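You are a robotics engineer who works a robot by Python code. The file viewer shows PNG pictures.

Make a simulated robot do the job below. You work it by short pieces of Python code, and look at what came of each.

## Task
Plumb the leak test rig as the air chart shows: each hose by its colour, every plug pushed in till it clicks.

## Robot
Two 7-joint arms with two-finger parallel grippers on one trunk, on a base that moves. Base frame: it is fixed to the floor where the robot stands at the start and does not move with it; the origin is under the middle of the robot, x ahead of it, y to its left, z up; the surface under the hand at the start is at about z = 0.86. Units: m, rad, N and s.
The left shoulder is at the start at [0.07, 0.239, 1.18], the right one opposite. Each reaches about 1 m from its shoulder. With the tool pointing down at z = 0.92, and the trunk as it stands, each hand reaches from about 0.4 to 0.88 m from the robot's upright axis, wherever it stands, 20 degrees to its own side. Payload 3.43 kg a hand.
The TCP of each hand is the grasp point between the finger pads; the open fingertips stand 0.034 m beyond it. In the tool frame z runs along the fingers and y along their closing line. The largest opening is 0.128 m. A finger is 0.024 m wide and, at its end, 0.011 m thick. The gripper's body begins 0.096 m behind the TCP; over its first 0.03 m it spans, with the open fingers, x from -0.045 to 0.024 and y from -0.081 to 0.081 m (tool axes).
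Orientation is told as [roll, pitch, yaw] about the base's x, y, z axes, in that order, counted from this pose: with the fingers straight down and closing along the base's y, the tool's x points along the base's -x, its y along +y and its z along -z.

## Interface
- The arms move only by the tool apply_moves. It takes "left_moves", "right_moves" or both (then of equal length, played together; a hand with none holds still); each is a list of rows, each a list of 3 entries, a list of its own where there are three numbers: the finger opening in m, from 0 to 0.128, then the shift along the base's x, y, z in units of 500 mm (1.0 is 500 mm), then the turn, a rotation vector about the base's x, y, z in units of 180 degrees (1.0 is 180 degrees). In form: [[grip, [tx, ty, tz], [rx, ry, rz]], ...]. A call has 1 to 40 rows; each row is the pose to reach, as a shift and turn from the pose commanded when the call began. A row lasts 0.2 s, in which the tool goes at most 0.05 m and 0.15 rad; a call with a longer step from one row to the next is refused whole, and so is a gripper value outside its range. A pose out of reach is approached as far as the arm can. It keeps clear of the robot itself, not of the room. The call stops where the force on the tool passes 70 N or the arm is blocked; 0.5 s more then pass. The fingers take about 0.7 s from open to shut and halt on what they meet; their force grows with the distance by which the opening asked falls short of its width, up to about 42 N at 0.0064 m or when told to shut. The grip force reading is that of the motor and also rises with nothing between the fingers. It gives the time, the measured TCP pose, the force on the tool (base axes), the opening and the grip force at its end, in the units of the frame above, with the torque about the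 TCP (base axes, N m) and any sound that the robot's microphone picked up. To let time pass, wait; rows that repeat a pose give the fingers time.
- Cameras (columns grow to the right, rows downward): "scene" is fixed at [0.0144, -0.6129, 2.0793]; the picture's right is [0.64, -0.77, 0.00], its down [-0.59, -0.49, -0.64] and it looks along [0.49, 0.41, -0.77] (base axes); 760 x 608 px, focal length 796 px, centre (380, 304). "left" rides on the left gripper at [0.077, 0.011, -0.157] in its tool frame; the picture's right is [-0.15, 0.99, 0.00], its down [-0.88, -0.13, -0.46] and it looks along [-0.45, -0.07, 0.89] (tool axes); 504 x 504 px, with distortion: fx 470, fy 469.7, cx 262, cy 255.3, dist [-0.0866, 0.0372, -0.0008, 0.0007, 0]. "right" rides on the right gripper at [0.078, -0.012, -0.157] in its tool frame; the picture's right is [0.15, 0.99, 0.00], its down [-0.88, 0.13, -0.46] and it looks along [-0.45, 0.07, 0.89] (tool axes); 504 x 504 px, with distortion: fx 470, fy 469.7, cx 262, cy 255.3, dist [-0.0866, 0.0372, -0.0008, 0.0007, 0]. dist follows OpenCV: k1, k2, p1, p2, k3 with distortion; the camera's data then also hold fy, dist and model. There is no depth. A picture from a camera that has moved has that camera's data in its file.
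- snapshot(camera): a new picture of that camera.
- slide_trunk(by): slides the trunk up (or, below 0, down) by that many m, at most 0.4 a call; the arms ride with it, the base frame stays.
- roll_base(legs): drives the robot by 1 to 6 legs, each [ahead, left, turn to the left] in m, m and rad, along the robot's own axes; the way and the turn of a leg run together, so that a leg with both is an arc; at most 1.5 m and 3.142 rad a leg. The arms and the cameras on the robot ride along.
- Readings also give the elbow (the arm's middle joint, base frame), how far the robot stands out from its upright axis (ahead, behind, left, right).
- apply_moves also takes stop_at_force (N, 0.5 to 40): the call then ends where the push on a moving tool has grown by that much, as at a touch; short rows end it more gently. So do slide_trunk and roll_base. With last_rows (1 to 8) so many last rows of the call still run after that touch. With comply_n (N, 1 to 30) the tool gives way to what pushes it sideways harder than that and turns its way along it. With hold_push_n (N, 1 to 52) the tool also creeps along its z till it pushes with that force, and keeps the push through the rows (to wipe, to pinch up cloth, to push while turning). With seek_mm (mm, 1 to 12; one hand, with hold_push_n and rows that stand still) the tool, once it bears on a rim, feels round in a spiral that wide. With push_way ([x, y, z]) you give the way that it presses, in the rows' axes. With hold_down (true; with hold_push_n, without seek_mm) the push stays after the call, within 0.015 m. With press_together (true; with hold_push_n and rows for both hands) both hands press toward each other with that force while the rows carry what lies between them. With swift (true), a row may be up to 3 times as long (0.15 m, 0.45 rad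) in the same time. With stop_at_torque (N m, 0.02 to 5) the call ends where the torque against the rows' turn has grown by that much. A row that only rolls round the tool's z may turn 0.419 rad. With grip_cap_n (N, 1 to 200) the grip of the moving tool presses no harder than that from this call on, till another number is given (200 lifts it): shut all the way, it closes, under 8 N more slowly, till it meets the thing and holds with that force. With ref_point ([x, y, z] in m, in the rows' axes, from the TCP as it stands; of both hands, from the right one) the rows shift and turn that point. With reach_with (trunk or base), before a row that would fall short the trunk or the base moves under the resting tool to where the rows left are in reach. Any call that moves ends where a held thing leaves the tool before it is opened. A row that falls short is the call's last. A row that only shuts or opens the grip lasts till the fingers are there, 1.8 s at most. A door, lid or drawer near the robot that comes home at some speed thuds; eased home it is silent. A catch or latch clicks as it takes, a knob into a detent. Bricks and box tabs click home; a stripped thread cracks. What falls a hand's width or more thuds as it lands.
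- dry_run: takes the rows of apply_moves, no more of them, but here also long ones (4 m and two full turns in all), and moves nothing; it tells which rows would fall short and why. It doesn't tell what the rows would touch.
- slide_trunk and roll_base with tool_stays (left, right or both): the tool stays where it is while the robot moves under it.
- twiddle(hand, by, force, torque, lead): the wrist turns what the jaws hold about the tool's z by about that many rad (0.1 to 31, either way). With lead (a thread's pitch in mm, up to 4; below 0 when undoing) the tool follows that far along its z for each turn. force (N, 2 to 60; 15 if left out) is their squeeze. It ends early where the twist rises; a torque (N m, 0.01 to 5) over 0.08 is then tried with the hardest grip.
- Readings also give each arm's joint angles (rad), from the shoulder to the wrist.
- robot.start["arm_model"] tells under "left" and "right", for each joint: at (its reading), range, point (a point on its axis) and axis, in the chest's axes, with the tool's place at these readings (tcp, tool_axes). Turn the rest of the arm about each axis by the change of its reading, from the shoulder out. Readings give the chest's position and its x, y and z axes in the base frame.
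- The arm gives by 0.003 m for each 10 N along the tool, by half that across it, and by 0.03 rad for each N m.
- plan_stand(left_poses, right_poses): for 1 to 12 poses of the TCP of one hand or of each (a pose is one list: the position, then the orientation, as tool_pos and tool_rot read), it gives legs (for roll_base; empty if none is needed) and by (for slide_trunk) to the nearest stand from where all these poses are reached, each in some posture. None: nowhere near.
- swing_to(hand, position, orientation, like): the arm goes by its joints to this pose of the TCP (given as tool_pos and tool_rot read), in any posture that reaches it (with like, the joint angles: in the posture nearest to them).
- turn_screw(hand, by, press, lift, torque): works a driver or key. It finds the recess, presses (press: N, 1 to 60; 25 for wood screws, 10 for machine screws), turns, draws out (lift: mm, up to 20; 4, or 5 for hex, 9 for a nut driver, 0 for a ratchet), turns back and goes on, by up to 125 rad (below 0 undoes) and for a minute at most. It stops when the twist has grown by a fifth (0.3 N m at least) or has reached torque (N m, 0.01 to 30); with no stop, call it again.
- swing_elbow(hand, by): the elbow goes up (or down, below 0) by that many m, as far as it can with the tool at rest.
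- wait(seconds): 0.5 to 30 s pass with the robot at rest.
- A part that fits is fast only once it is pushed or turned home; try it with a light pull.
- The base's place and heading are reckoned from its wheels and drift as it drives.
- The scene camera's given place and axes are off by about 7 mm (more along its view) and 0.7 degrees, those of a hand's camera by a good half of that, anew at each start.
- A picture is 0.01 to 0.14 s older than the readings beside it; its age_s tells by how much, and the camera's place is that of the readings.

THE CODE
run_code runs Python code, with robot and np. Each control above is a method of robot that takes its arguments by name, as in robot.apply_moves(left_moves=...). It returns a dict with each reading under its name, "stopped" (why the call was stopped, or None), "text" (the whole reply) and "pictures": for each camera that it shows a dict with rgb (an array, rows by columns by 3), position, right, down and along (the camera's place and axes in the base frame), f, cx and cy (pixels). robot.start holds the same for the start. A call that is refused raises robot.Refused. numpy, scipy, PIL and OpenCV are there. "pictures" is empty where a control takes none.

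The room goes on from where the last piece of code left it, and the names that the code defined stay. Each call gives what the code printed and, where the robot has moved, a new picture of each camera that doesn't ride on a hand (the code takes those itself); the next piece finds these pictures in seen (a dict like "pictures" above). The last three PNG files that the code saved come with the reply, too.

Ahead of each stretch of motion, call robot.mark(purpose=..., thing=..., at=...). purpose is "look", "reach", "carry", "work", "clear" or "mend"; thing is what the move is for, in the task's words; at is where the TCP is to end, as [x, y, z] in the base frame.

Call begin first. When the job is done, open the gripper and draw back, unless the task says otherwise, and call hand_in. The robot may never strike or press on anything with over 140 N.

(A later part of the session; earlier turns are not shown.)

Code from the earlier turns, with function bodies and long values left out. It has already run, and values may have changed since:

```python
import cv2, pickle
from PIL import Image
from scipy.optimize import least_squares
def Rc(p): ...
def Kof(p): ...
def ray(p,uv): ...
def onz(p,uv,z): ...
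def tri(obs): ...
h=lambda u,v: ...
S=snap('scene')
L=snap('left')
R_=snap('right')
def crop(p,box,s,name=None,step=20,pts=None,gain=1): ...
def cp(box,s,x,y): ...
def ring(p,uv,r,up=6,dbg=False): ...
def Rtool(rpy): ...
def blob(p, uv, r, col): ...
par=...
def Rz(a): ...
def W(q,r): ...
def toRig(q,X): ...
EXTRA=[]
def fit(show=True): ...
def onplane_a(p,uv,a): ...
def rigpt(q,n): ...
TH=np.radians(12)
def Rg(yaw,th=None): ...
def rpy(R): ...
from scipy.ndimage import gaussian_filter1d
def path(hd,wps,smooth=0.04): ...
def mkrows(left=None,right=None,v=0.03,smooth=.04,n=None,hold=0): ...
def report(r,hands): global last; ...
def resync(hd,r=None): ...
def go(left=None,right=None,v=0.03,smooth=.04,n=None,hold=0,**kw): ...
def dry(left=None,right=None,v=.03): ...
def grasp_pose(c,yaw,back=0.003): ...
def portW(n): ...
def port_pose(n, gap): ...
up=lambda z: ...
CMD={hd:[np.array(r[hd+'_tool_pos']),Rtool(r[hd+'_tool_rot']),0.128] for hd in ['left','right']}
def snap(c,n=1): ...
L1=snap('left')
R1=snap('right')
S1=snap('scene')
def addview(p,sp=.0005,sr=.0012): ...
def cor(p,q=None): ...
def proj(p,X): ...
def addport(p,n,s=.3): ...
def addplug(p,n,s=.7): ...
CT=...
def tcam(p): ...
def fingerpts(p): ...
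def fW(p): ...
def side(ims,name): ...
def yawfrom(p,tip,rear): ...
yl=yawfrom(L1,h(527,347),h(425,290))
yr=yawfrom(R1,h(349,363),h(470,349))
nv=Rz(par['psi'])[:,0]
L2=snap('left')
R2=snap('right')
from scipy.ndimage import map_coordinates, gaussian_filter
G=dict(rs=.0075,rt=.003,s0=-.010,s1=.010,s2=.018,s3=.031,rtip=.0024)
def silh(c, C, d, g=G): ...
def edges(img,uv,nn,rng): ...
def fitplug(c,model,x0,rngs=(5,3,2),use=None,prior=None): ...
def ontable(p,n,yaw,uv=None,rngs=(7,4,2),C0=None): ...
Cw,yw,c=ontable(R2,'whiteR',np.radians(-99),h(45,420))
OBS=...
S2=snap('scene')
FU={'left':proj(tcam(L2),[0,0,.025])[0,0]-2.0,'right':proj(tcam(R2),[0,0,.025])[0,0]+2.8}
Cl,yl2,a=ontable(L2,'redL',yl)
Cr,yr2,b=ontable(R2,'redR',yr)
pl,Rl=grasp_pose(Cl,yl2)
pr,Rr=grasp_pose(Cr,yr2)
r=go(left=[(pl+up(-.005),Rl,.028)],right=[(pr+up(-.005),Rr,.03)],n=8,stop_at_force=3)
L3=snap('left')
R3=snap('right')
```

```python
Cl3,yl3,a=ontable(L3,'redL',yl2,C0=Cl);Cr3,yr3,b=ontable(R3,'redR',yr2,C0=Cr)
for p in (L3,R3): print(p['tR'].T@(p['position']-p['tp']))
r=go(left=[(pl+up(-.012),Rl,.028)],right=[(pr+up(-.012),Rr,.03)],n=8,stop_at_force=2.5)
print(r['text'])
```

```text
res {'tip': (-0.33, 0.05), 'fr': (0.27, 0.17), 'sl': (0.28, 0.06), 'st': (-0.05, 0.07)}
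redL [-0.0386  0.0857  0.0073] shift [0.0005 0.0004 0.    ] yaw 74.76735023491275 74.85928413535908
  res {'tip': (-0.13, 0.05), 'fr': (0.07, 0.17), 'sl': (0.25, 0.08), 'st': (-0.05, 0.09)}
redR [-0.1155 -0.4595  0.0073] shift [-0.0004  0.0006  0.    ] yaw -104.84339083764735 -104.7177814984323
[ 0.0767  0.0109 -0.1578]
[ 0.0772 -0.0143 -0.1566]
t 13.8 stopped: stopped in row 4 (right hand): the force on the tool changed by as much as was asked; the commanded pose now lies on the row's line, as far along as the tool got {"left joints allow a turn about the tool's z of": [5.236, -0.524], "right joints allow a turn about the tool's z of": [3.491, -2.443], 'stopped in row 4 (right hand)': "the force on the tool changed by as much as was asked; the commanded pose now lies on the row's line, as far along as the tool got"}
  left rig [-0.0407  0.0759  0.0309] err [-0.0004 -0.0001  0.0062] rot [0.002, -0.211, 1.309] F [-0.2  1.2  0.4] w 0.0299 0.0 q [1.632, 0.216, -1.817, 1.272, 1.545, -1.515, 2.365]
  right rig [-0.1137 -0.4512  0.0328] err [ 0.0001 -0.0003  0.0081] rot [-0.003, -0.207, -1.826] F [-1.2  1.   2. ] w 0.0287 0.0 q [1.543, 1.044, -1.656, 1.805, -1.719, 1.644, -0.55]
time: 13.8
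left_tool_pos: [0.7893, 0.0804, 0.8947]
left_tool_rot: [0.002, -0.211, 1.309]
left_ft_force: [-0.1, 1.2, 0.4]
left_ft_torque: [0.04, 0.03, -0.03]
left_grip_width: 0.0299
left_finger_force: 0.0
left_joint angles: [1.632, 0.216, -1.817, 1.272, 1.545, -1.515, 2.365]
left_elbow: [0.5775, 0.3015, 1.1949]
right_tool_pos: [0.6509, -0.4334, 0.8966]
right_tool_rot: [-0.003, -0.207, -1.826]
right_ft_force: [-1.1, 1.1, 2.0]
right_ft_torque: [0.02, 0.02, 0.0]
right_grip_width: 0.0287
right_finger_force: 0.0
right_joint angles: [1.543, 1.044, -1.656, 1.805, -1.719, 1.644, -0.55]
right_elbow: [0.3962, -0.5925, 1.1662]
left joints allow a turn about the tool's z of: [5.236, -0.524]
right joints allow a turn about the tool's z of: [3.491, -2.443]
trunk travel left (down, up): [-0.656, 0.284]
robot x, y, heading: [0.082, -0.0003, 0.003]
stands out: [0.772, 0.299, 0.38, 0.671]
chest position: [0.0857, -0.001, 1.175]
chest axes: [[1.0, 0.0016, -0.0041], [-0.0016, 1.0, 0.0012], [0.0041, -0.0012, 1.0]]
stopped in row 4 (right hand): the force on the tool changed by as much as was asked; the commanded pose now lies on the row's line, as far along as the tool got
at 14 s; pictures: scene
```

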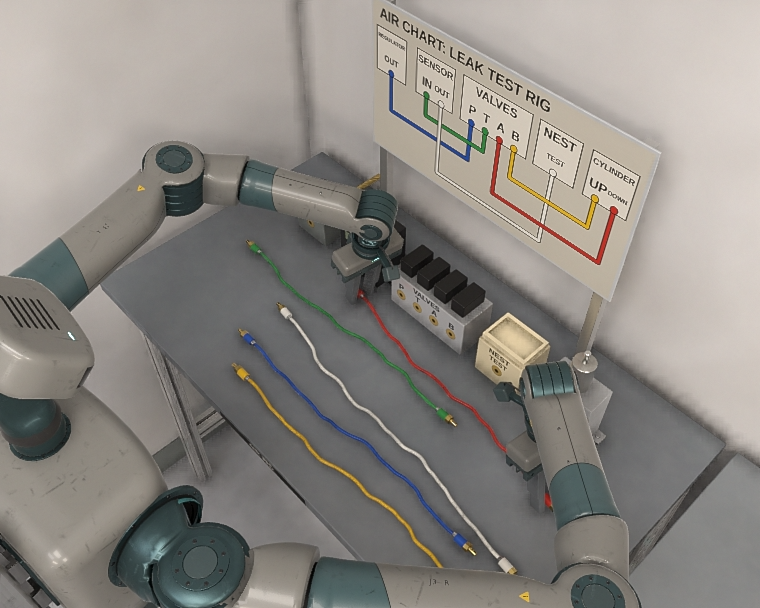

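```python
def toolfrom(p):
    t,Rm=CT[p['cam']]; u,s,vt=np.linalg.svd(Rm); R=Rc(p)@(u@vt).T; return p['position']-R@t,R
for p,c in [(L3,pl+up(-.005)),(R3,pr+up(-.005))]: print(toolfrom(p)[0]-c,rpy(toolfrom(p)[1]),p['tp']-c)
L4=snap('left');R4=snap('right')
for p in (L4,R4): print(toolfrom(p)[0],p['tp'])
EXTRA.append(lambda q:(q['zt']-.860)/.0007)
OBS+=[(L3,'redL',proj(cor(L3),Cl3)[0],.5),(R3,'redR',proj(cor(R3),Cr3)[0],.5)];addview(L3);addview(R3)
fit()
CMD['left'][0]=np.r_[pl[:2],toolfrom(L4)[0][2]];CMD['right'][0]=np.r_[pr[:2],toolfrom(R4)[0][2]]
ZG=0.8965
robot.mark(purpose='reach',thing='red hose plugs',at=[*pl[:2],ZG])
r=go(left=[(np.r_[pl[:2],ZG-.0005],Rl,.017),(np.r_[pl[:2],ZG-.0005],Rl,0)],right=[(np.r_[pr[:2],ZG],Rr,.017),(np.r_[pr[:2],ZG],Rr,0)],n=3,hold=1,smooth=0)
L5=snap('left');R5=snap('right')
for p in (L5,R5): print(toolfrom(p)[0]-CMD[p['cam']][0],rpy(toolfrom(p)[1]))
side([crop(L5,(140,130,380,370),3),crop(R5,(140,130,380,370),3)],'a.png')
```

```text
[0.0005 0.0005 0.0009] [ 0.0007 -0.2109  1.3071] [-0.0003  0.0002 -0.0004]
[-0.0008  0.0017  0.0017] [-0.0026 -0.2079 -1.8269] [0.002  0.0014 0.0015]
[0.7901 0.0808 0.8961] [0.7893 0.0804 0.8947]
[ 0.6497 -0.4319  0.8947] [ 0.6509 -0.4334  0.8966]
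x0=0.8204(0.7) psi=-0.1261(1.8) zt=0.8604(0.7) hp=0.0379(0.4) breg=0.2778(1.1) bsen=0.1277(0.8) bval=-0.0624(0.7) bnes=-0.2425(0.8) bcyl=-0.3827(0.8) dp=0.0441(0.2) wreg=0.0442(0.4) wsen=0.0536(0.3) wval=0.0943(0.4) wnes=0.0493(0.4) wcyl=0.0488(0.4) Hreg=0.0875(0.9) Hsen=0.1167(0.7) Hval=0.0870(1.0) Hnes=0.0878(1.6) Hcyl=0.1182(0.8) sa=0.0107(0.9) sb=0.0191(1.0) sw=0.0303(0.9) sh=0.1183(1.2) rp=0.0075(0.5) redLa=-0.0392(0.4) redLb=0.0856(0.8) redRa=-0.1151(0.7) redRb=-0.4602(0.8) greenLa=-0.1163(1.7) greenLb=0.3241(2.3) greenRa=-0.1214(1.0) greenRb=-0.2262(1.0) whiteLa=-0.1782(0.7) whiteLb=0.1425(0.9) whiteRa=-0.2475(1.1) whiteRb=-0.4848(0.9) blueLa=-0.2696(0.9) blueLb=0.1407(1.0) blueRa=-0.2691(1.0) blueRb=-0.4089(1.0) yellowLa=-0.3271(2.1) yellowLb=0.0842(2.4) yellowRa=-0.3223(1.4) yellowRb=-0.4674(1.3) scene0=0.0005(3.8) scene1=0.0040(4.1) scene2=0.0141(3.0) scene3=0.0014(2.7) scene4=0.0002(2.5) scene5=-0.0004(2.0) left0=0.0025(0.6) left1=-0.0029(1.2) left2=0.0011(1.1) left3=0.0021(2.6) left4=-0.0019(2.4) left5=-0.0049(1.9) right0=-0.0004(0.6) right1=-0.0008(1.2) right2=0.0032(1.3) right3=0.0031(3.1) right4=-0.0022(2.8) right5=0.0026(2.3) dsen=0.0501(0.3) dcyl=0.0501(0.4) v1_0=0.0011(1.1) v1_1=-0.0008(1.0) v1_2=0.0014(1.1) v1_3=0.0006(1.7) v1_4=-0.0000(1.7) v1_5=-0.0003(1.5) v2_0=0.0017(1.2) v2_1=0.0005(1.2) v2_2=-0.0001(1.2) v2_3=-0.0007(1.7) v2_4=0.0009(1.8) v2_5=0.0000(1.7) v3_0=0.0002(0.5) v3_1=-0.0001(0.4) v3_2=0.0001(0.5) v3_3=0.0002(1.1) v3_4=0.0003(1.1) v3_5=-0.0002(1.1) v4_0=-0.0002(0.5) v4_1=-0.0005(0.5) v4_2=0.0001(0.5) v4_3=0.0010(1.2) v4_4=-0.0006(1.2) v4_5=0.0003(1.2) v5_0=-0.0003(0.4) v5_1=0.0004(0.4) v5_2=-0.0002(0.5) v5_3=-0.0006(1.2) v5_4=-0.0005(1.2) v5_5=-0.0000(1.2) v6_0=0.0002(0.4) v6_1=0.0003(0.4) v6_2=-0.0000(0.5) v6_3=-0.0004(1.2) v6_4=0.0002(1.1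) v6_5=-0.0002(1.2) v7_0=0.0002(0.4) v7_1=-0.0002(0.4) v7_2=-0.0000(0.5) v7_3=0.0003(1.2) v7_4=0.0002(1.2) v7_5=0.0000(1.2) v8_0=0.0003(0.4) v8_1=0.0001(0.4) v8_2=0.0000(0.5) v8_3=-0.0001(1.2) v8_4=0.0003(1.2) v8_5=0.0000(1.2)
rms 0.5573082538957538 [('right', 'redR', array([-1.8, -0.8]))]
t 15.5 stopped: None {'left_mean force': [-0.18, -0.05, 0.07], 'right_mean force': [-0.2, -0.16, 0.05], "left joints allow a turn about the tool's z of": [5.236, -0.524], "right joints allow a turn about the tool's z of": [3.491, -2.443]}
  left rig [-0.0411  0.0756  0.0343] err [-0.0006 -0.0003 -0.0013] rot [-0.005, -0.207, 1.309] F [ 0.2 -0.2  0. ] w 0.0129 42.1 q [1.632, 0.222, -1.815, 1.283, 1.541, -1.51, 2.37]
  right rig [-0.113  -0.4508  0.0371] err [0.0008 0.0001 0.001 ] rot [-0.007, -0.206, -1.822] F [ 0.2  0.7 -1. ] w 0.013 35.9 q [1.545, 1.045, -1.655, 1.803, -1.714, 1.648, -0.553]
[ 0.001  -0.0004 -0.0005] [-0.0041 -0.2078  1.3088]
[-0.0022  0.0009  0.0016] [-0.0083 -0.2054 -1.8234]
at 16 s; pictures: scene, a.png
```

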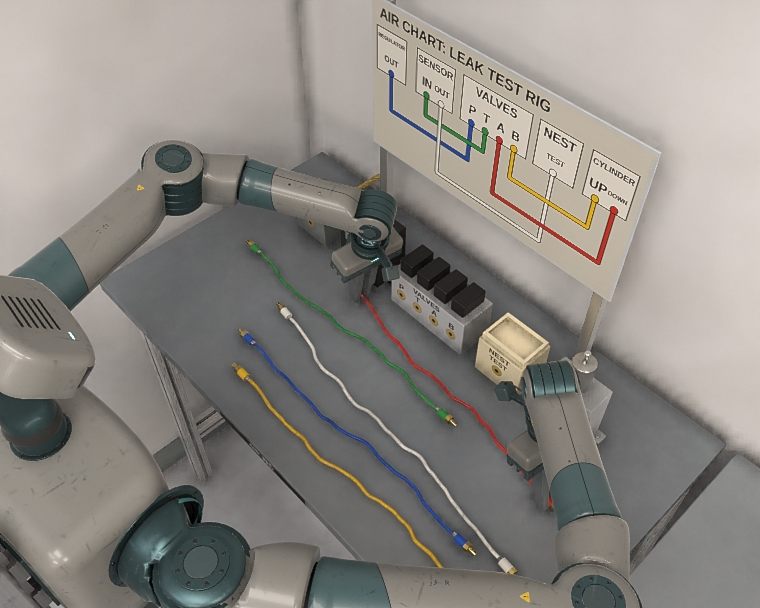

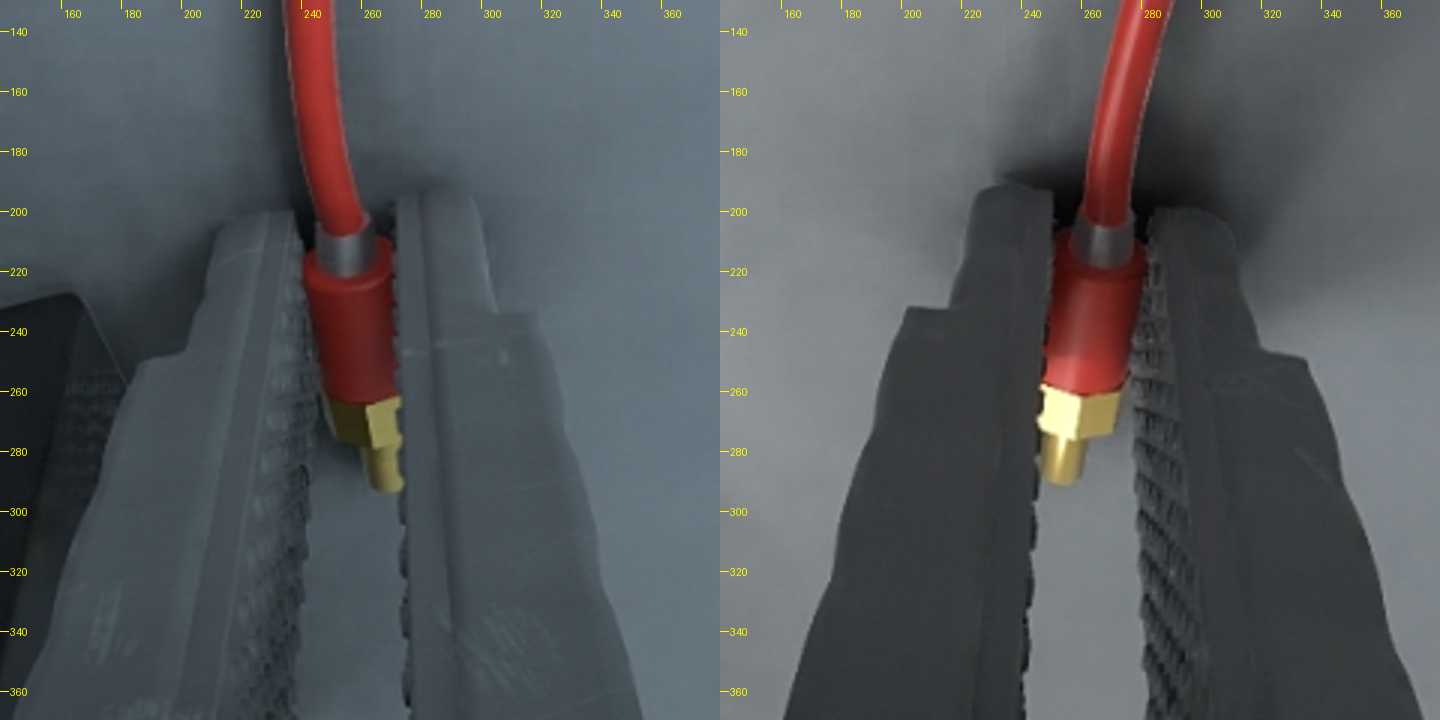

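```python
def tpose(p):
    a,R=toolfrom(p); return (a+p['tp'])/2,R
HOLD={}
def inhand(p,zplug=None,gz=None):
    # plug centre in the tool frame; it lies level when the tool leans by TH
    c=tcam(p); dt=np.array([-np.cos(TH),0,np.sin(TH)]); dn=np.array([np.sin(TH),0,np.cos(TH)])
    if gz is None: gz=toolfrom(p)[0][2]-zplug
    m=lambda x:(dn*gz+dt*x[0],dt)
    x,pts=fitplug(c,m,[.0095],(5,3,2),use=['fr','tip'])
    print(p['cam'],'in hand: down',round(gz,4),'ahead',x)
    HOLD[p['cam']]=dict(C=m(x)[0],d=dt,gz=gz,ref=p)
    return crop(p,(210,190,310,310),7,pts=proj(c,silh(c,*m(x))[0]),gain=1.3)
zp=par['zt']+par['rp']
side([inhand(L5,gz=.8955-zp),inhand(R5,gz=.897-zp)],'c.png')
def tip_pose(hd,rig,yaw=None):
    R=Rg(par['psi'] if yaw is None else yaw);H=HOLD[hd]; return W(par,rig)-R@(H['C']+H['d']*G['s3']),R
def c_pose(hd,rig,dyaw):
    R=Rg(par['psi']+np.radians(dyaw));H=HOLD[hd]; return W(par,rig)-R@H['C'],R
def pre(hd,n,gap): return tip_pose(hd,rigpt(par,n)+[-gap,0,0])
robot.mark(purpose='carry',thing='red hose plug to valves A',at=pre('left','A',.008)[0].tolist())
r=go(left=[(*c_pose('left',[-.048,.08,.045],82),0),(*c_pose('left',[-.056,-.06,.048],25),0),(*c_pose('left',[-.05,-.084,.04],0),0),(*pre('left','A',.008),0)],
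     right=[(*c_pose('right',[-.112,-.46,.04],-97),0),(*c_pose('right',[-.075,-.58,.06],-88),0),(*c_pose('right',[-.065,-.59,.06],-70),0)],v=.028)
L6=snap('left');R6=snap('right')
crop(L6,(0,0,504,504),2,'a.png',step=50,pts=proj(cor(L6),[portW(n) for n in ['T','A','B']]));crop(R6,(0,0,504,504),2,'b.png',step=50)
```

```text
res {'fr': (0.24, 0.24), 'tip': (-0.37, 0.16)}
left in hand: down 0.0276 ahead [0.01]
  res {'fr': (0.23, 0.18), 'tip': (-0.38, 0.05)}
right in hand: down 0.0291 ahead [0.0118]
t 19.8 stopped: None {"left joints allow a turn about the tool's z of": [4.189, -1.745], "right joints allow a turn about the tool's z of": [4.363, -1.571]}
  left rig [-0.0503 -0.0858  0.0641] err [-0.0008 -0.0012 -0.0014] rot [-0.006, -0.207, -0.126] F [-0.4 -0.5 -1.1] w 0.0129 41.9 q [1.653, 0.079, -1.745, 1.374, 1.489, -1.333, 1.189]
  right rig [-0.0685 -0.578   0.0903] err [0.0007 0.0008 0.0012] rot [-0.005, -0.205, -1.347] F [ 0.1  0.8 -0.4] w 0.013 35.9 q [1.611, 1.182, -1.6, 1.599, -1.759, 1.62, -1.381]
at 20 s; pictures: scene, c.png, a.png, b.png
```

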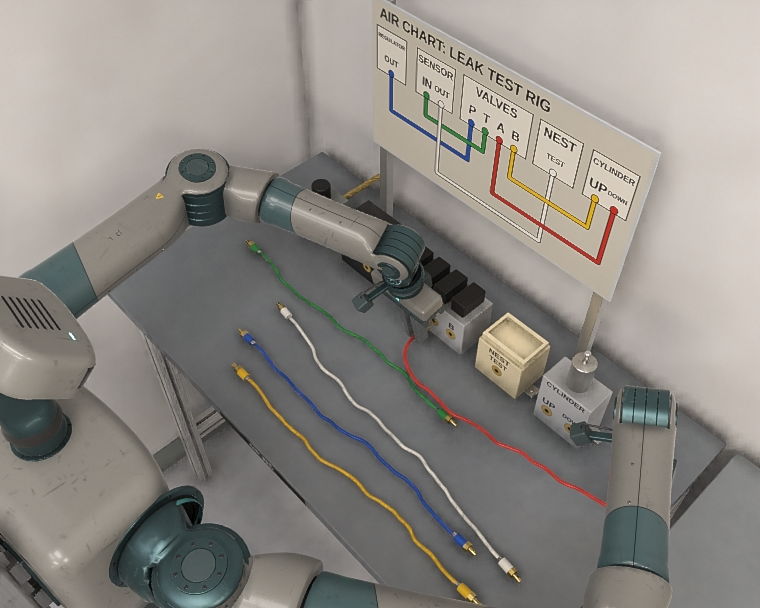

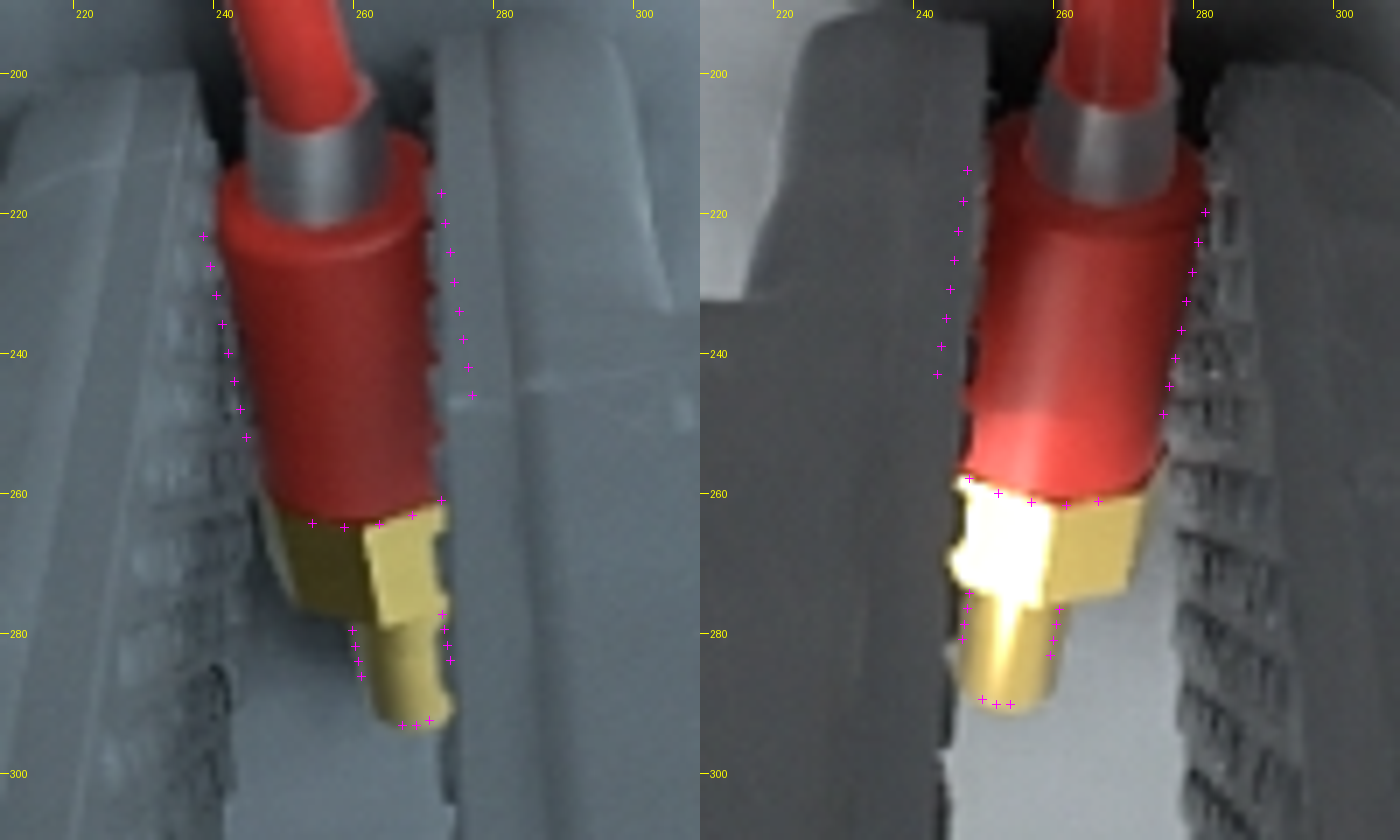

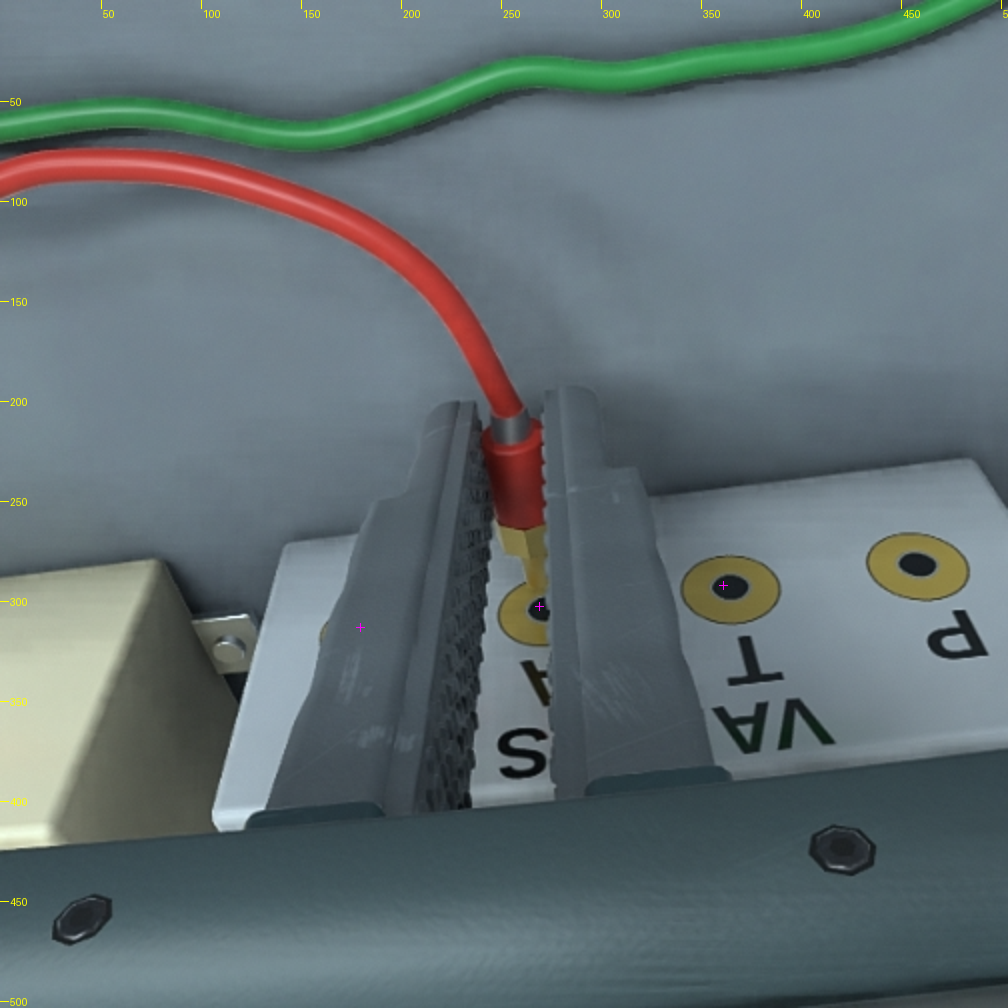

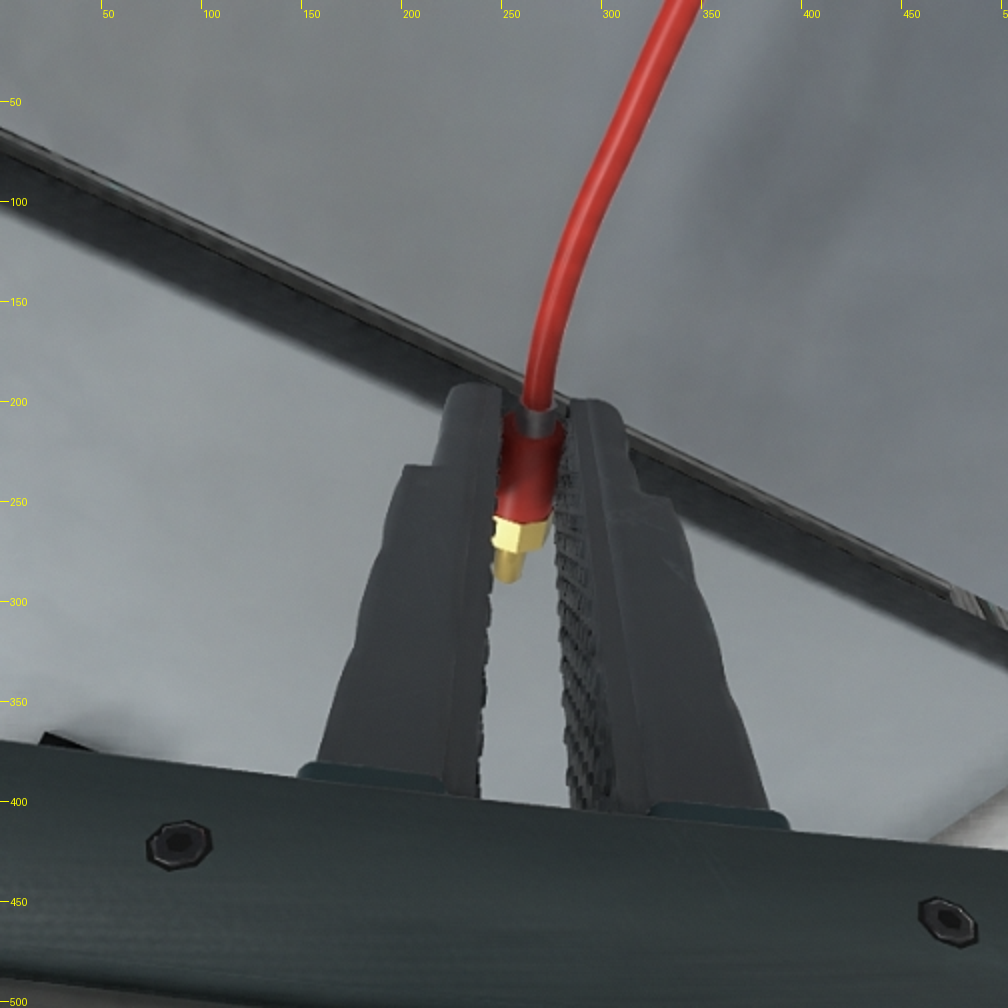

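```python
def fmask(p):
    c=tcam(p); m=np.zeros((504,504),np.uint8)
    for s in(-1,1):
        for z0,z1,t in[(.034,-.015,.0125),(-.005,-.096,.02)]:
            q=proj(c,[[x,s*(p['w']/2+y),z] for x in(-.0125,.0125) for y in(-.0007,t) for z in(z0,z1)]); cv2.fillConvexPoly(m,cv2.convexHull(np.round(q).astype(np.int32)),1)
    if p['w']<.016:
        H=HOLD[p['cam']]
        for s0,s1,rr in[(-.01,.018,.009),(.018,.0325,.0036)]:
            q=proj(c,[H['C']+H['d']*s+rr*(np.cos(a)*np.array([0,1,0])+np.sin(a)*np.cross(H['d'],[0,1,0])) for s in(s0,s1) for a in np.arange(0,6.3,.3)]); cv2.fillConvexPoly(m,cv2.convexHull(np.round(q).astype(np.int32)),1)
    m[:3]=1;m[:,:3]=1;m[:,-3:]=1;m[370:]=1
    return cv2.dilate(m,np.ones((3,3),np.uint8))
RO=[.0107]
def fitring(p,n,freeR=False,rngs=(7,4,2)):
    c=cor(p);m=fmask(p); X0=portW(n); bv=Rz(par['psi'])[:,1]; an=np.arange(0,2*np.pi,.1); N=np.cos(an)[:,None]*bv+np.sin(an)[:,None]*up(1.)
    img=cv2.GaussianBlur(cv2.cvtColor(c['rgb'].astype(np.float32)/255,cv2.COLOR_RGB2Lab),(0,0),.6)*np.array([0,0,1],np.float32)
    x=np.zeros(3 if freeR else 2); pts=lambda x:X0+bv*x[0]+up(x[1])+N*(RO[0]+(x[2] if freeR else 0))
    for rng in rngs:
        uv=proj(c,pts(x)); tg=np.roll(uv,-1,0)-np.roll(uv,1,0); nn=np.c_[tg[:,1],-tg[:,0]];nn/=np.linalg.norm(nn,axis=1)[:,None]
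        ii=np.clip(np.round(uv).astype(int),0,503); k=m[ii[:,1],ii[:,0]]==0
        if k.sum()<10: return None
        E,sc=edges(img,uv[k],nn[k],rng)
        s=least_squares(lambda x:np.sum((proj(c,pts(x))[k]-E)*nn[k],1),x,loss='cauchy',f_scale=.6,x_scale=.001); x=s.x
    X=X0+bv*x[0]+up(x[1]); print(' ring',n,'off mm',np.round(x*1e3,2),'n',k.sum(),'res',round(float(np.median(np.abs(s.fun))),2))
    return X,proj(c,X)[0],proj(c,pts(x))[k]
for n in 'PT': fitring(L6,n,True)
o=[fitring(L6,n) for n in 'PTA']
H=HOLD['left']
crop(L6,(220,230,500,340),5,'a.png',pts=np.vstack([x[2] for x in o]+[proj(tcam(L6),silh(tcam(L6),H['C'],H['d'])[0])]),gain=1.4)
side([crop(L5,(230,190,290,330),8,gain=1.5),crop(L6,(230,190,290,330),8,gain=1.8)],'b.png')
print(toolfrom(L6)[0]-CMD['left'][0],rpy(toolfrom(L6)[1]))
```

```text
ring P off mm [1.37 1.16 0.53] n 63 res 0.05
 ring T off mm [1.21 1.21 0.58] n 46 res 0.02
 ring P off mm [1.47 1.52] n 63 res 0.52
 ring T off mm [1.81 1.25] n 49 res 0.37
 ring A off mm [0.65 1.34] n 23 res 0.11
[ 0.0003  0.0006 -0.001 ] [-0.0058 -0.208  -0.1245]
at 20 s; pictures: a.png, b.png
```

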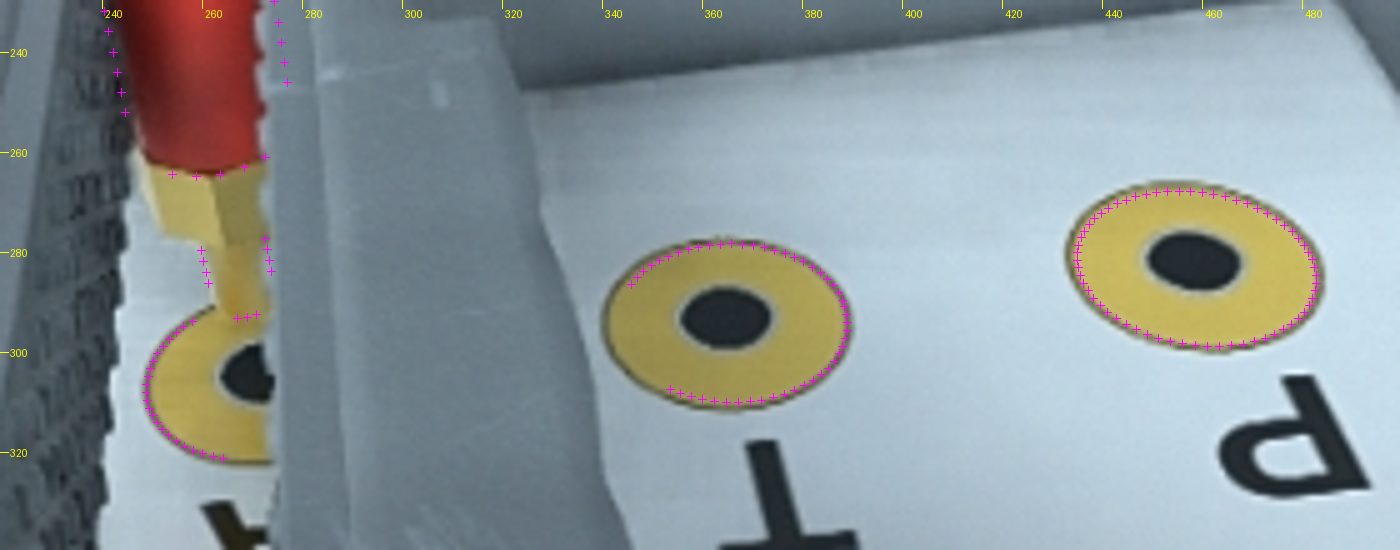

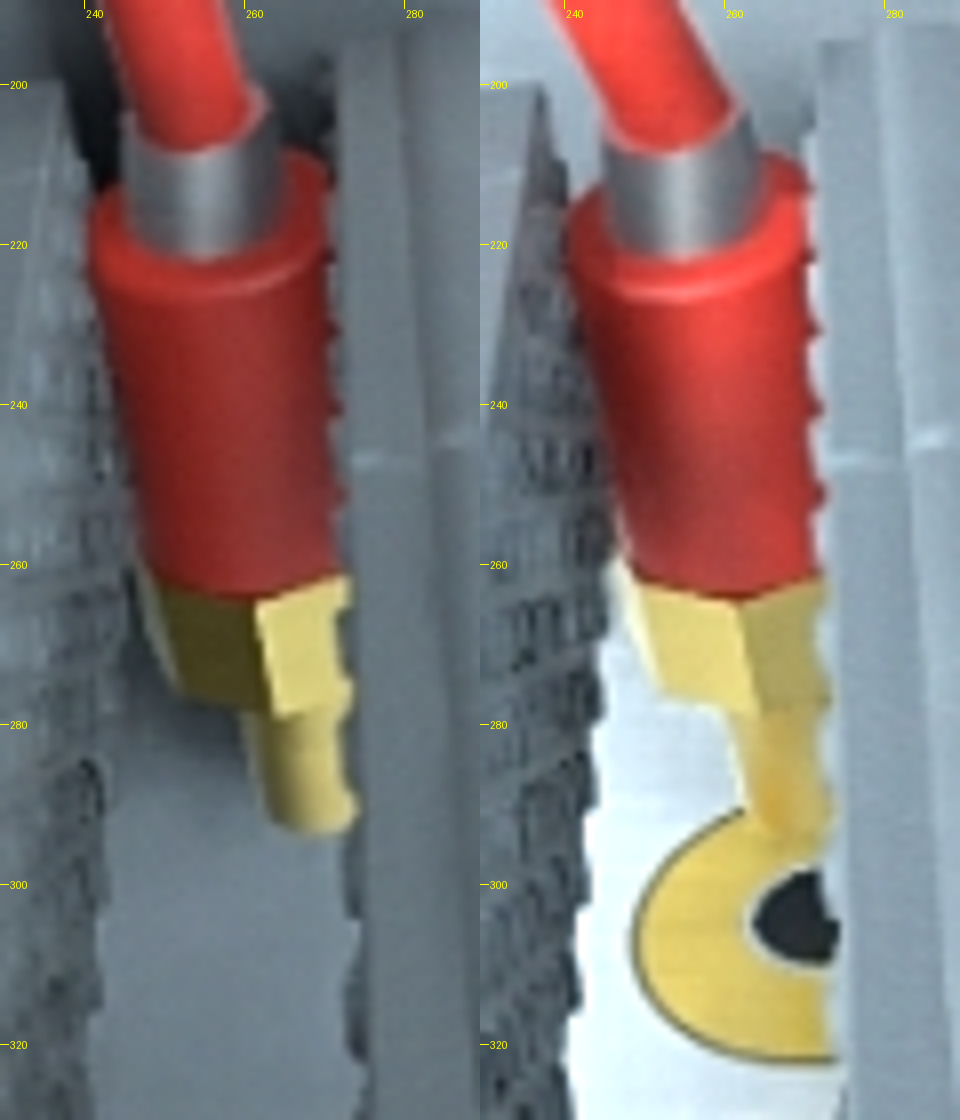

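```python
RO[0]=.01125
def seeports(p,ns,refit=True):
    addview(p,.0008,.0012)
    for n in ns:
        o=fitring(p,n)
        if o: OBS.append((p,n,o[1],.3))
    if refit: fit(False); print({k:round(par[k],4) for k in ['x0','psi','zt','hp','rp','dp']},'view',np.round([par[p['vid']+str(i)]*1e3 for i in range(6)],1))
def camtool(p):
    c=cor(p);t=tcam(p);R=c['R']@t['R'].T;return c['position']-R@t['position'],R
def offset(p,n):
    hd=p['cam'];H=HOLD[hd];o,R=camtool(p);tip=o+R@(H['C']+H['d']*G['s3']);X=fitring(p,n)[0];e=(X-tip)@Rz(par['psi']);print(' port-tip (in,left,up) mm',np.round(e*1e3,2),'dir',(R@H['d'])@Rz(par['psi']));return e
HOLD['left']['C'][1]+=.0003
seeports(L6,'PTA'); e=offset(L6,'A')
def rel(hd,rig,g=None): return (CMD[hd][0]+Rz(par['psi'])@np.array(rig,float),CMD[hd][1],g)
def rows_rig(hd,pts,**kw):
    g=CMD[hd][2]; rows=[[g,(Rz(par['psi'])@np.array(q,float)/.5).tolist(),[0,0,0]] for q in pts]; p0=CMD[hd][0].copy()
    r=robot.apply_moves(**{hd+'_moves':rows},**kw); CMD[hd][0]=p0+Rz(par['psi'])@np.array(pts[-1],float); report(r,[hd])
    if r['stopped']:
        n=Rz(par['psi'])[:,0]; CMD[hd][0]=CMD[hd][0]+n*(n@(np.array(r[hd+'_tool_pos'])-CMD[hd][0]))
    return r
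robot.mark(purpose='work',thing='red hose plug into valves A',at=rel('left',e+[.0137,0,0])[0].tolist())
xs=np.r_[e[0]*.25,e[0]*.55,np.arange(e[0]-.001,e[0]+.0137+.0031,.0022)]
r=rows_rig('left',[[x,e[1],e[2]] for x in xs],stop_at_force=25); print(xs,r['text'])
L7=snap('left');crop(L7,(180,180,400,370),5,'a.png',gain=1.5); e2=offset(L7,'T')
```

```text
ring P off mm [1.36 1.16] n 63 res 0.0
 ring T off mm [1.24 1.22] n 46 res 0.02
 ring A off mm [1.26 1.25] n 23 res 0.02
rms 0.5542219693355679 [('right', 'redR', array([-1.8, -0.9]))]
{'x0': 0.8204, 'psi': -0.1259, 'zt': 0.8604, 'hp': 0.0379, 'rp': 0.0075, 'dp': 0.0441} view [-0.8 -0.5  0.3  0.3 -0.4  0.1]
 ring A off mm [0.02 0.04] n 23 res 0.01
 port-tip (in,left,up) mm [8.21 0.33 1.77] dir [ 1.     -0.0001 -0.0017]
t 22.7 stopped: None {"left joints allow a turn about the tool's z of": [4.014, -1.92], 'heard': 'snap'}
  left rig [-0.0303 -0.0841  0.0669] err [-0.0053  0.0007 -0.0003] rot [0.002, -0.199, -0.125] F [-10.2   1.1   0.3] w 0.0129 42.7 q [1.642, 0.044, -1.733, 1.258, 1.504, -1.349, 1.107]
[0.0021 0.0045 0.0072 0.0094 0.0116 0.0138 0.016  0.0182 0.0204 0.0226 0.0248] time: 22.7
left_tool_pos: [0.7798, -0.0796, 0.9273]
left_tool_rot: [0.002, -0.199, -0.125]
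left_ft_force: [-10.0, 2.4, 0.3]
left_ft_torque: [0.06, 0.26, 0.1]
left_grip_width: 0.0129
left_finger_force: 42.7
left_joint angles: [1.642, 0.044, -1.733, 1.258, 1.504, -1.349, 1.107]
left_elbow: [0.5802, 0.226, 1.2001]
right_tool_pos: [0.6793, -0.5655, 0.9508]
right_tool_rot: [-0.005, -0.205, -1.347]
right_ft_force: [-0.4, 0.5, -0.1]
right_ft_torque: [0.02, -0.02, -0.01]
right_grip_width: 0.013
right_finger_force: 36.1
right_joint angles: [1.609, 1.18, -1.6, 1.597, -1.759, 1.62, -1.382]
right_elbow: [0.3441, -0.622, 1.1807]
left joints allow a turn about the tool's z of: [4.014, -1.92]
trunk travel left (down, up): [-0.656, 0.284]
robot x, y, heading: [0.082, -0.0003, 0.003]
stands out: [0.726, 0.299, 0.304, 0.695]
chest position: [0.0838, -0.0026, 1.1758]
chest axes: [[1.0, 0.0016, -0.0032], [-0.0016, 1.0, 0.0019], [0.0032, -0.0019, 1.0]]
heard: snap
 ring T off mm [-1.25  1.98] n 57 res 0.09
 port-tip (in,left,up) mm [-13.95  43.82   1.28] dir [ 0.9999  0.0007 -0.0107]
at 23 s; pictures: scene, a.png
```

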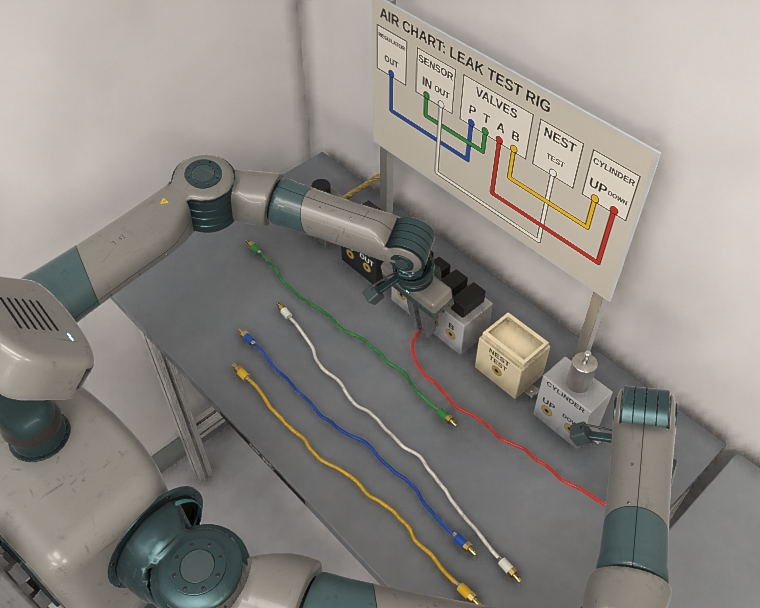

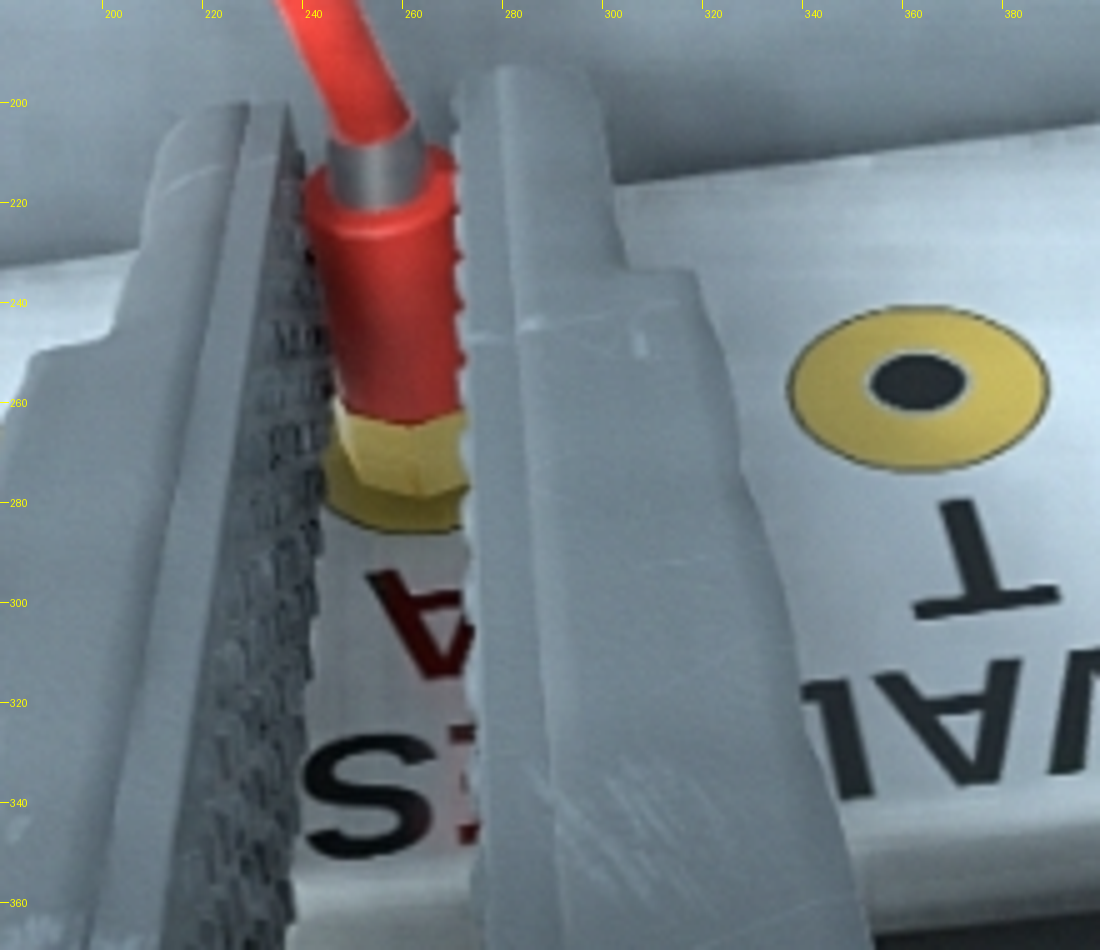

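```python
robot.mark(purpose='work',thing='red hose plug in valves A (light pull)',at=rel('left',[-.0058,0,0])[0].tolist())
r=rows_rig('left',[[-.003,0,0],[-.0058,0,0]])
L8=snap('left');side([crop(L7,(220,180,400,330),4,gain=1.5),crop(L8,(220,180,400,330),4,gain=1.5)],'a.png'); e2=offset(L8,'T')
S3=snap('scene');crop(S3,(380,310,540,470),6,'b.png')
```

```text
t 23.5 stopped: None {"left joints allow a turn about the tool's z of": [4.014, -1.92]}
  left rig [-0.0304 -0.084   0.0665] err [ 0.0003  0.0001 -0.0007] rot [0.001, -0.212, -0.128] F [ 2.1 -0.4  0.9] w 0.0129 42.0 q [1.646, 0.054, -1.735, 1.286, 1.492, -1.34, 1.126]
 ring T off mm [0.29 0.38] n 59 res 0.09
 port-tip (in,left,up) mm [-12.38  44.26  -0.93] dir [ 1.     -0.0006  0.0019]
at 24 s; pictures: scene, a.png, b.png
```

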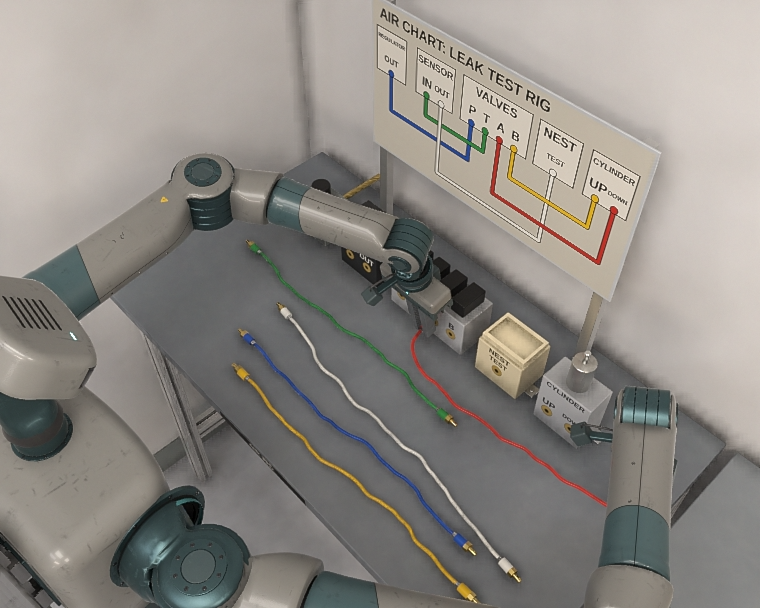

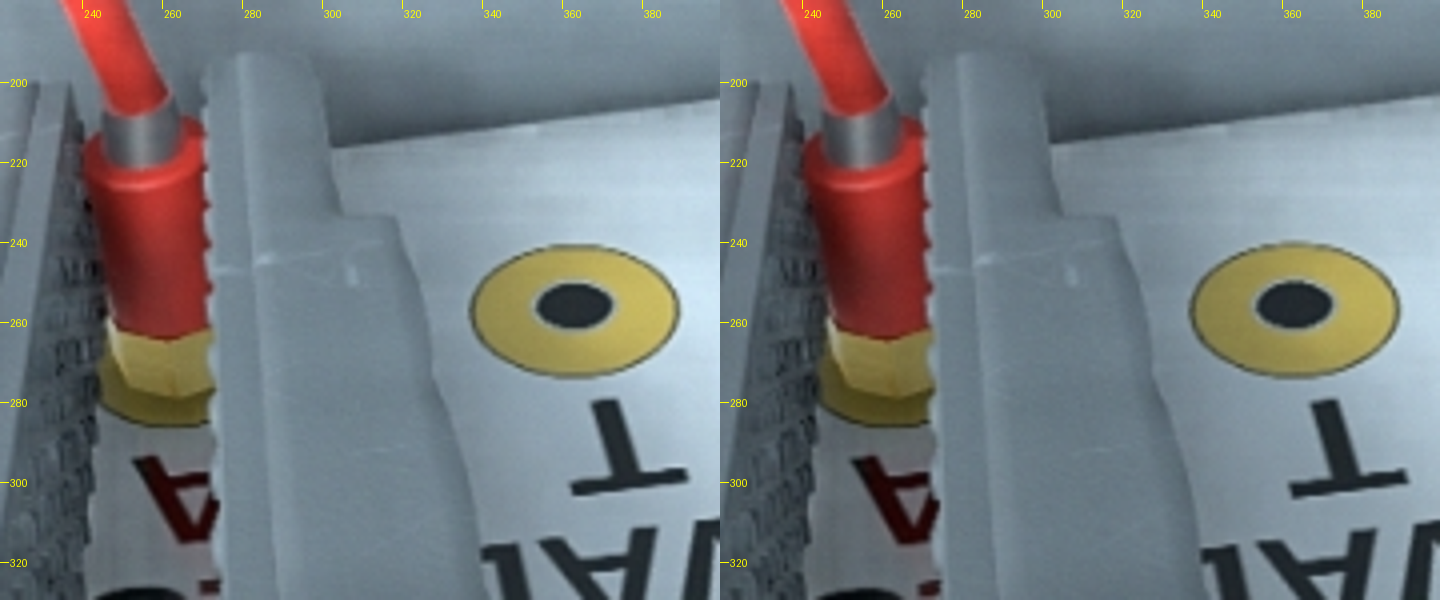

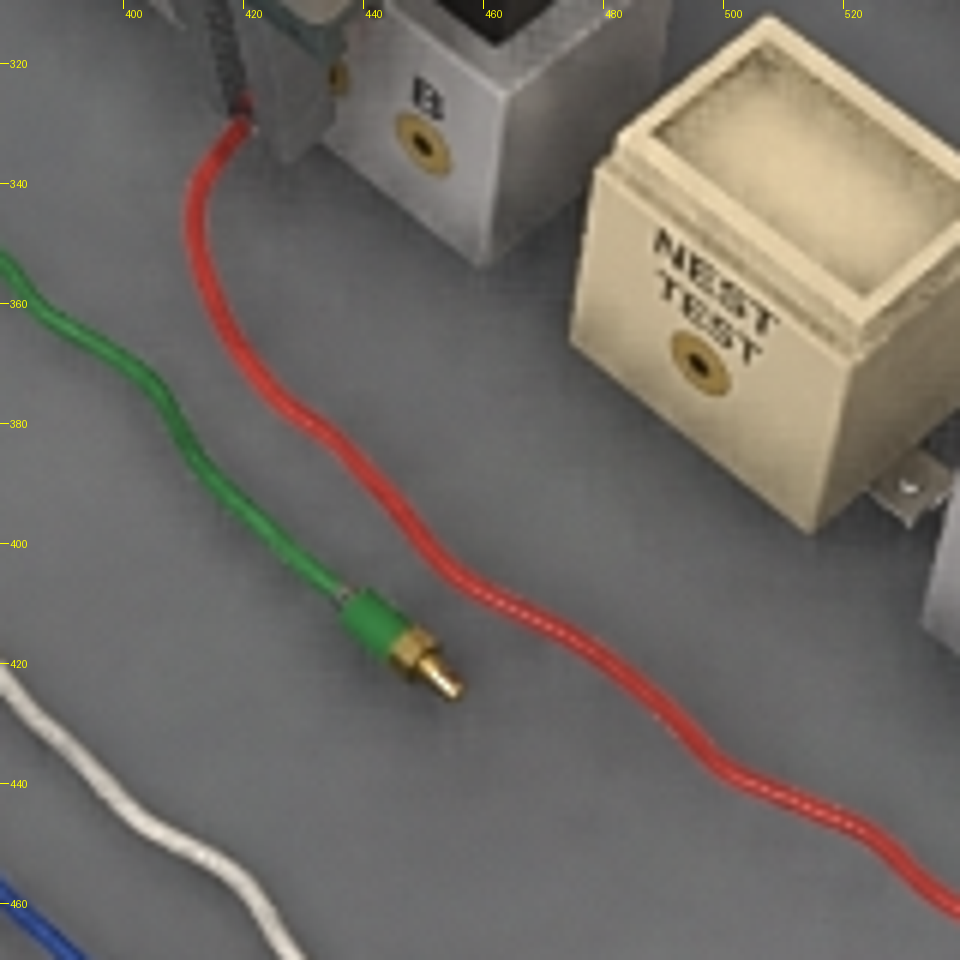

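```python
r=rows_rig('left',[[-.002,0,0]])
Fp=(np.array(r['left_ft_force'])@Rz(par['psi']))[0]
print([toRig(par,onz(cor(S3),cp((380,310,540,470),6,*x),.864)) for x in [(330,440),(400,520),(460,585),(560,635)]])
ygR=yawfrom(R_,h(522,624),h(604,640))
def leave(hd,wps,other=None,g=.028,v=.03,smooth=.04):
    # one row that only opens, then the way on
    oh='right' if hd=='left' else 'left'; go_=CMD[oh][2]; CMD[hd][2]=g
    kw={hd:wps}
    if other: kw[oh]=other
    rows=mkrows(**kw,v=v,smooth=smooth)
    if len(rows[hd+'_moves'])>39: rows=mkrows(**kw,n=39,smooth=smooth)
    for k in kw: rows[k+'_moves'].insert(0,[CMD[k][2],[0,0,0],[0,0,0]])
    r=robot.apply_moves(**rows)
    for k,w in kw.items():
        gg=[x[2] for x in w if x[2] is not None]; CMD[k]=[np.array(w[-1][0],float),w[-1][1],gg[-1] if gg else CMD[k][2]]
    report(r,list(kw)); return r
def gpose(C,yaw):
    p,R=grasp_pose(C,yaw,back=.0035); p[2]=ZG; return p,R
if Fp>4:
    pg,Rgr=gpose(portW('greenR'),ygR)
    w=[rel('left',[-.012,0,.04],.028),(pg+up(.065),Rg(ygR+.15),.025),(pg+up(.03),Rgr,.024)]
    dry(left=w+[(pg,Rgr,.024)])
    robot.mark(purpose='reach',thing='green hose plug',at=pg.tolist())
    r=leave('left',w)
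    L9=snap('left');crop(L9,(0,0,504,504),2,'a.png',step=50)
    Cg,yg,im=ontable(L9,'greenR',ygR);im.save('b.png');print(tpose(L9)[0]-CMD['left'][0],toolfrom(L9)[0]-CMD['left'][0])
```

```text
t 24.2 stopped: None {"left joints allow a turn about the tool's z of": [4.014, -1.92]}
  left rig [-0.0304 -0.0845  0.0661] err [ 0.0022 -0.0006 -0.0011] rot [-0.003, -0.219, -0.127] F [ 7.6 -1.3 -1.8] w 0.0129 42.3 q [1.646, 0.058, -1.735, 1.297, 1.485, -1.337, 1.134]
[array([-0.0823, -0.171 ,  0.0036]), array([-0.0877, -0.2056,  0.0036]), array([-0.0912, -0.2337,  0.0036]), array([-0.0823, -0.2657,  0.0036])]
len 0.049188678786005094 yaw -94.94534591868874
every row is in reach
t 29.9 stopped: None {"left joints allow a turn about the tool's z of": [2.618, -3.316]}
  left rig [-0.1236 -0.2151  0.0657] err [-0.0016  0.0013 -0.0004] rot [-0.004, -0.206, -1.654] F [0.1 0.2 0.3] w 0.0248 0.0 q [1.571, -0.073, -1.614, 1.307, 1.639, -1.328, -0.283]
  res {'tip': (-0.26, 0.05), 'fr': (0.25, 0.13), 'sl': (0.04, 0.09), 'st': (-0.04, 0.07)}
greenR [-0.1184 -0.2256  0.0075] shift [ 0.003  -0.0001  0.    ] yaw -97.69877662809074 -94.94534591868874
[-0.0003  0.0015 -0.0009] [ 0.0011  0.0018 -0.0014]
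at 30 s; pictures: scene, a.png, b.png
```

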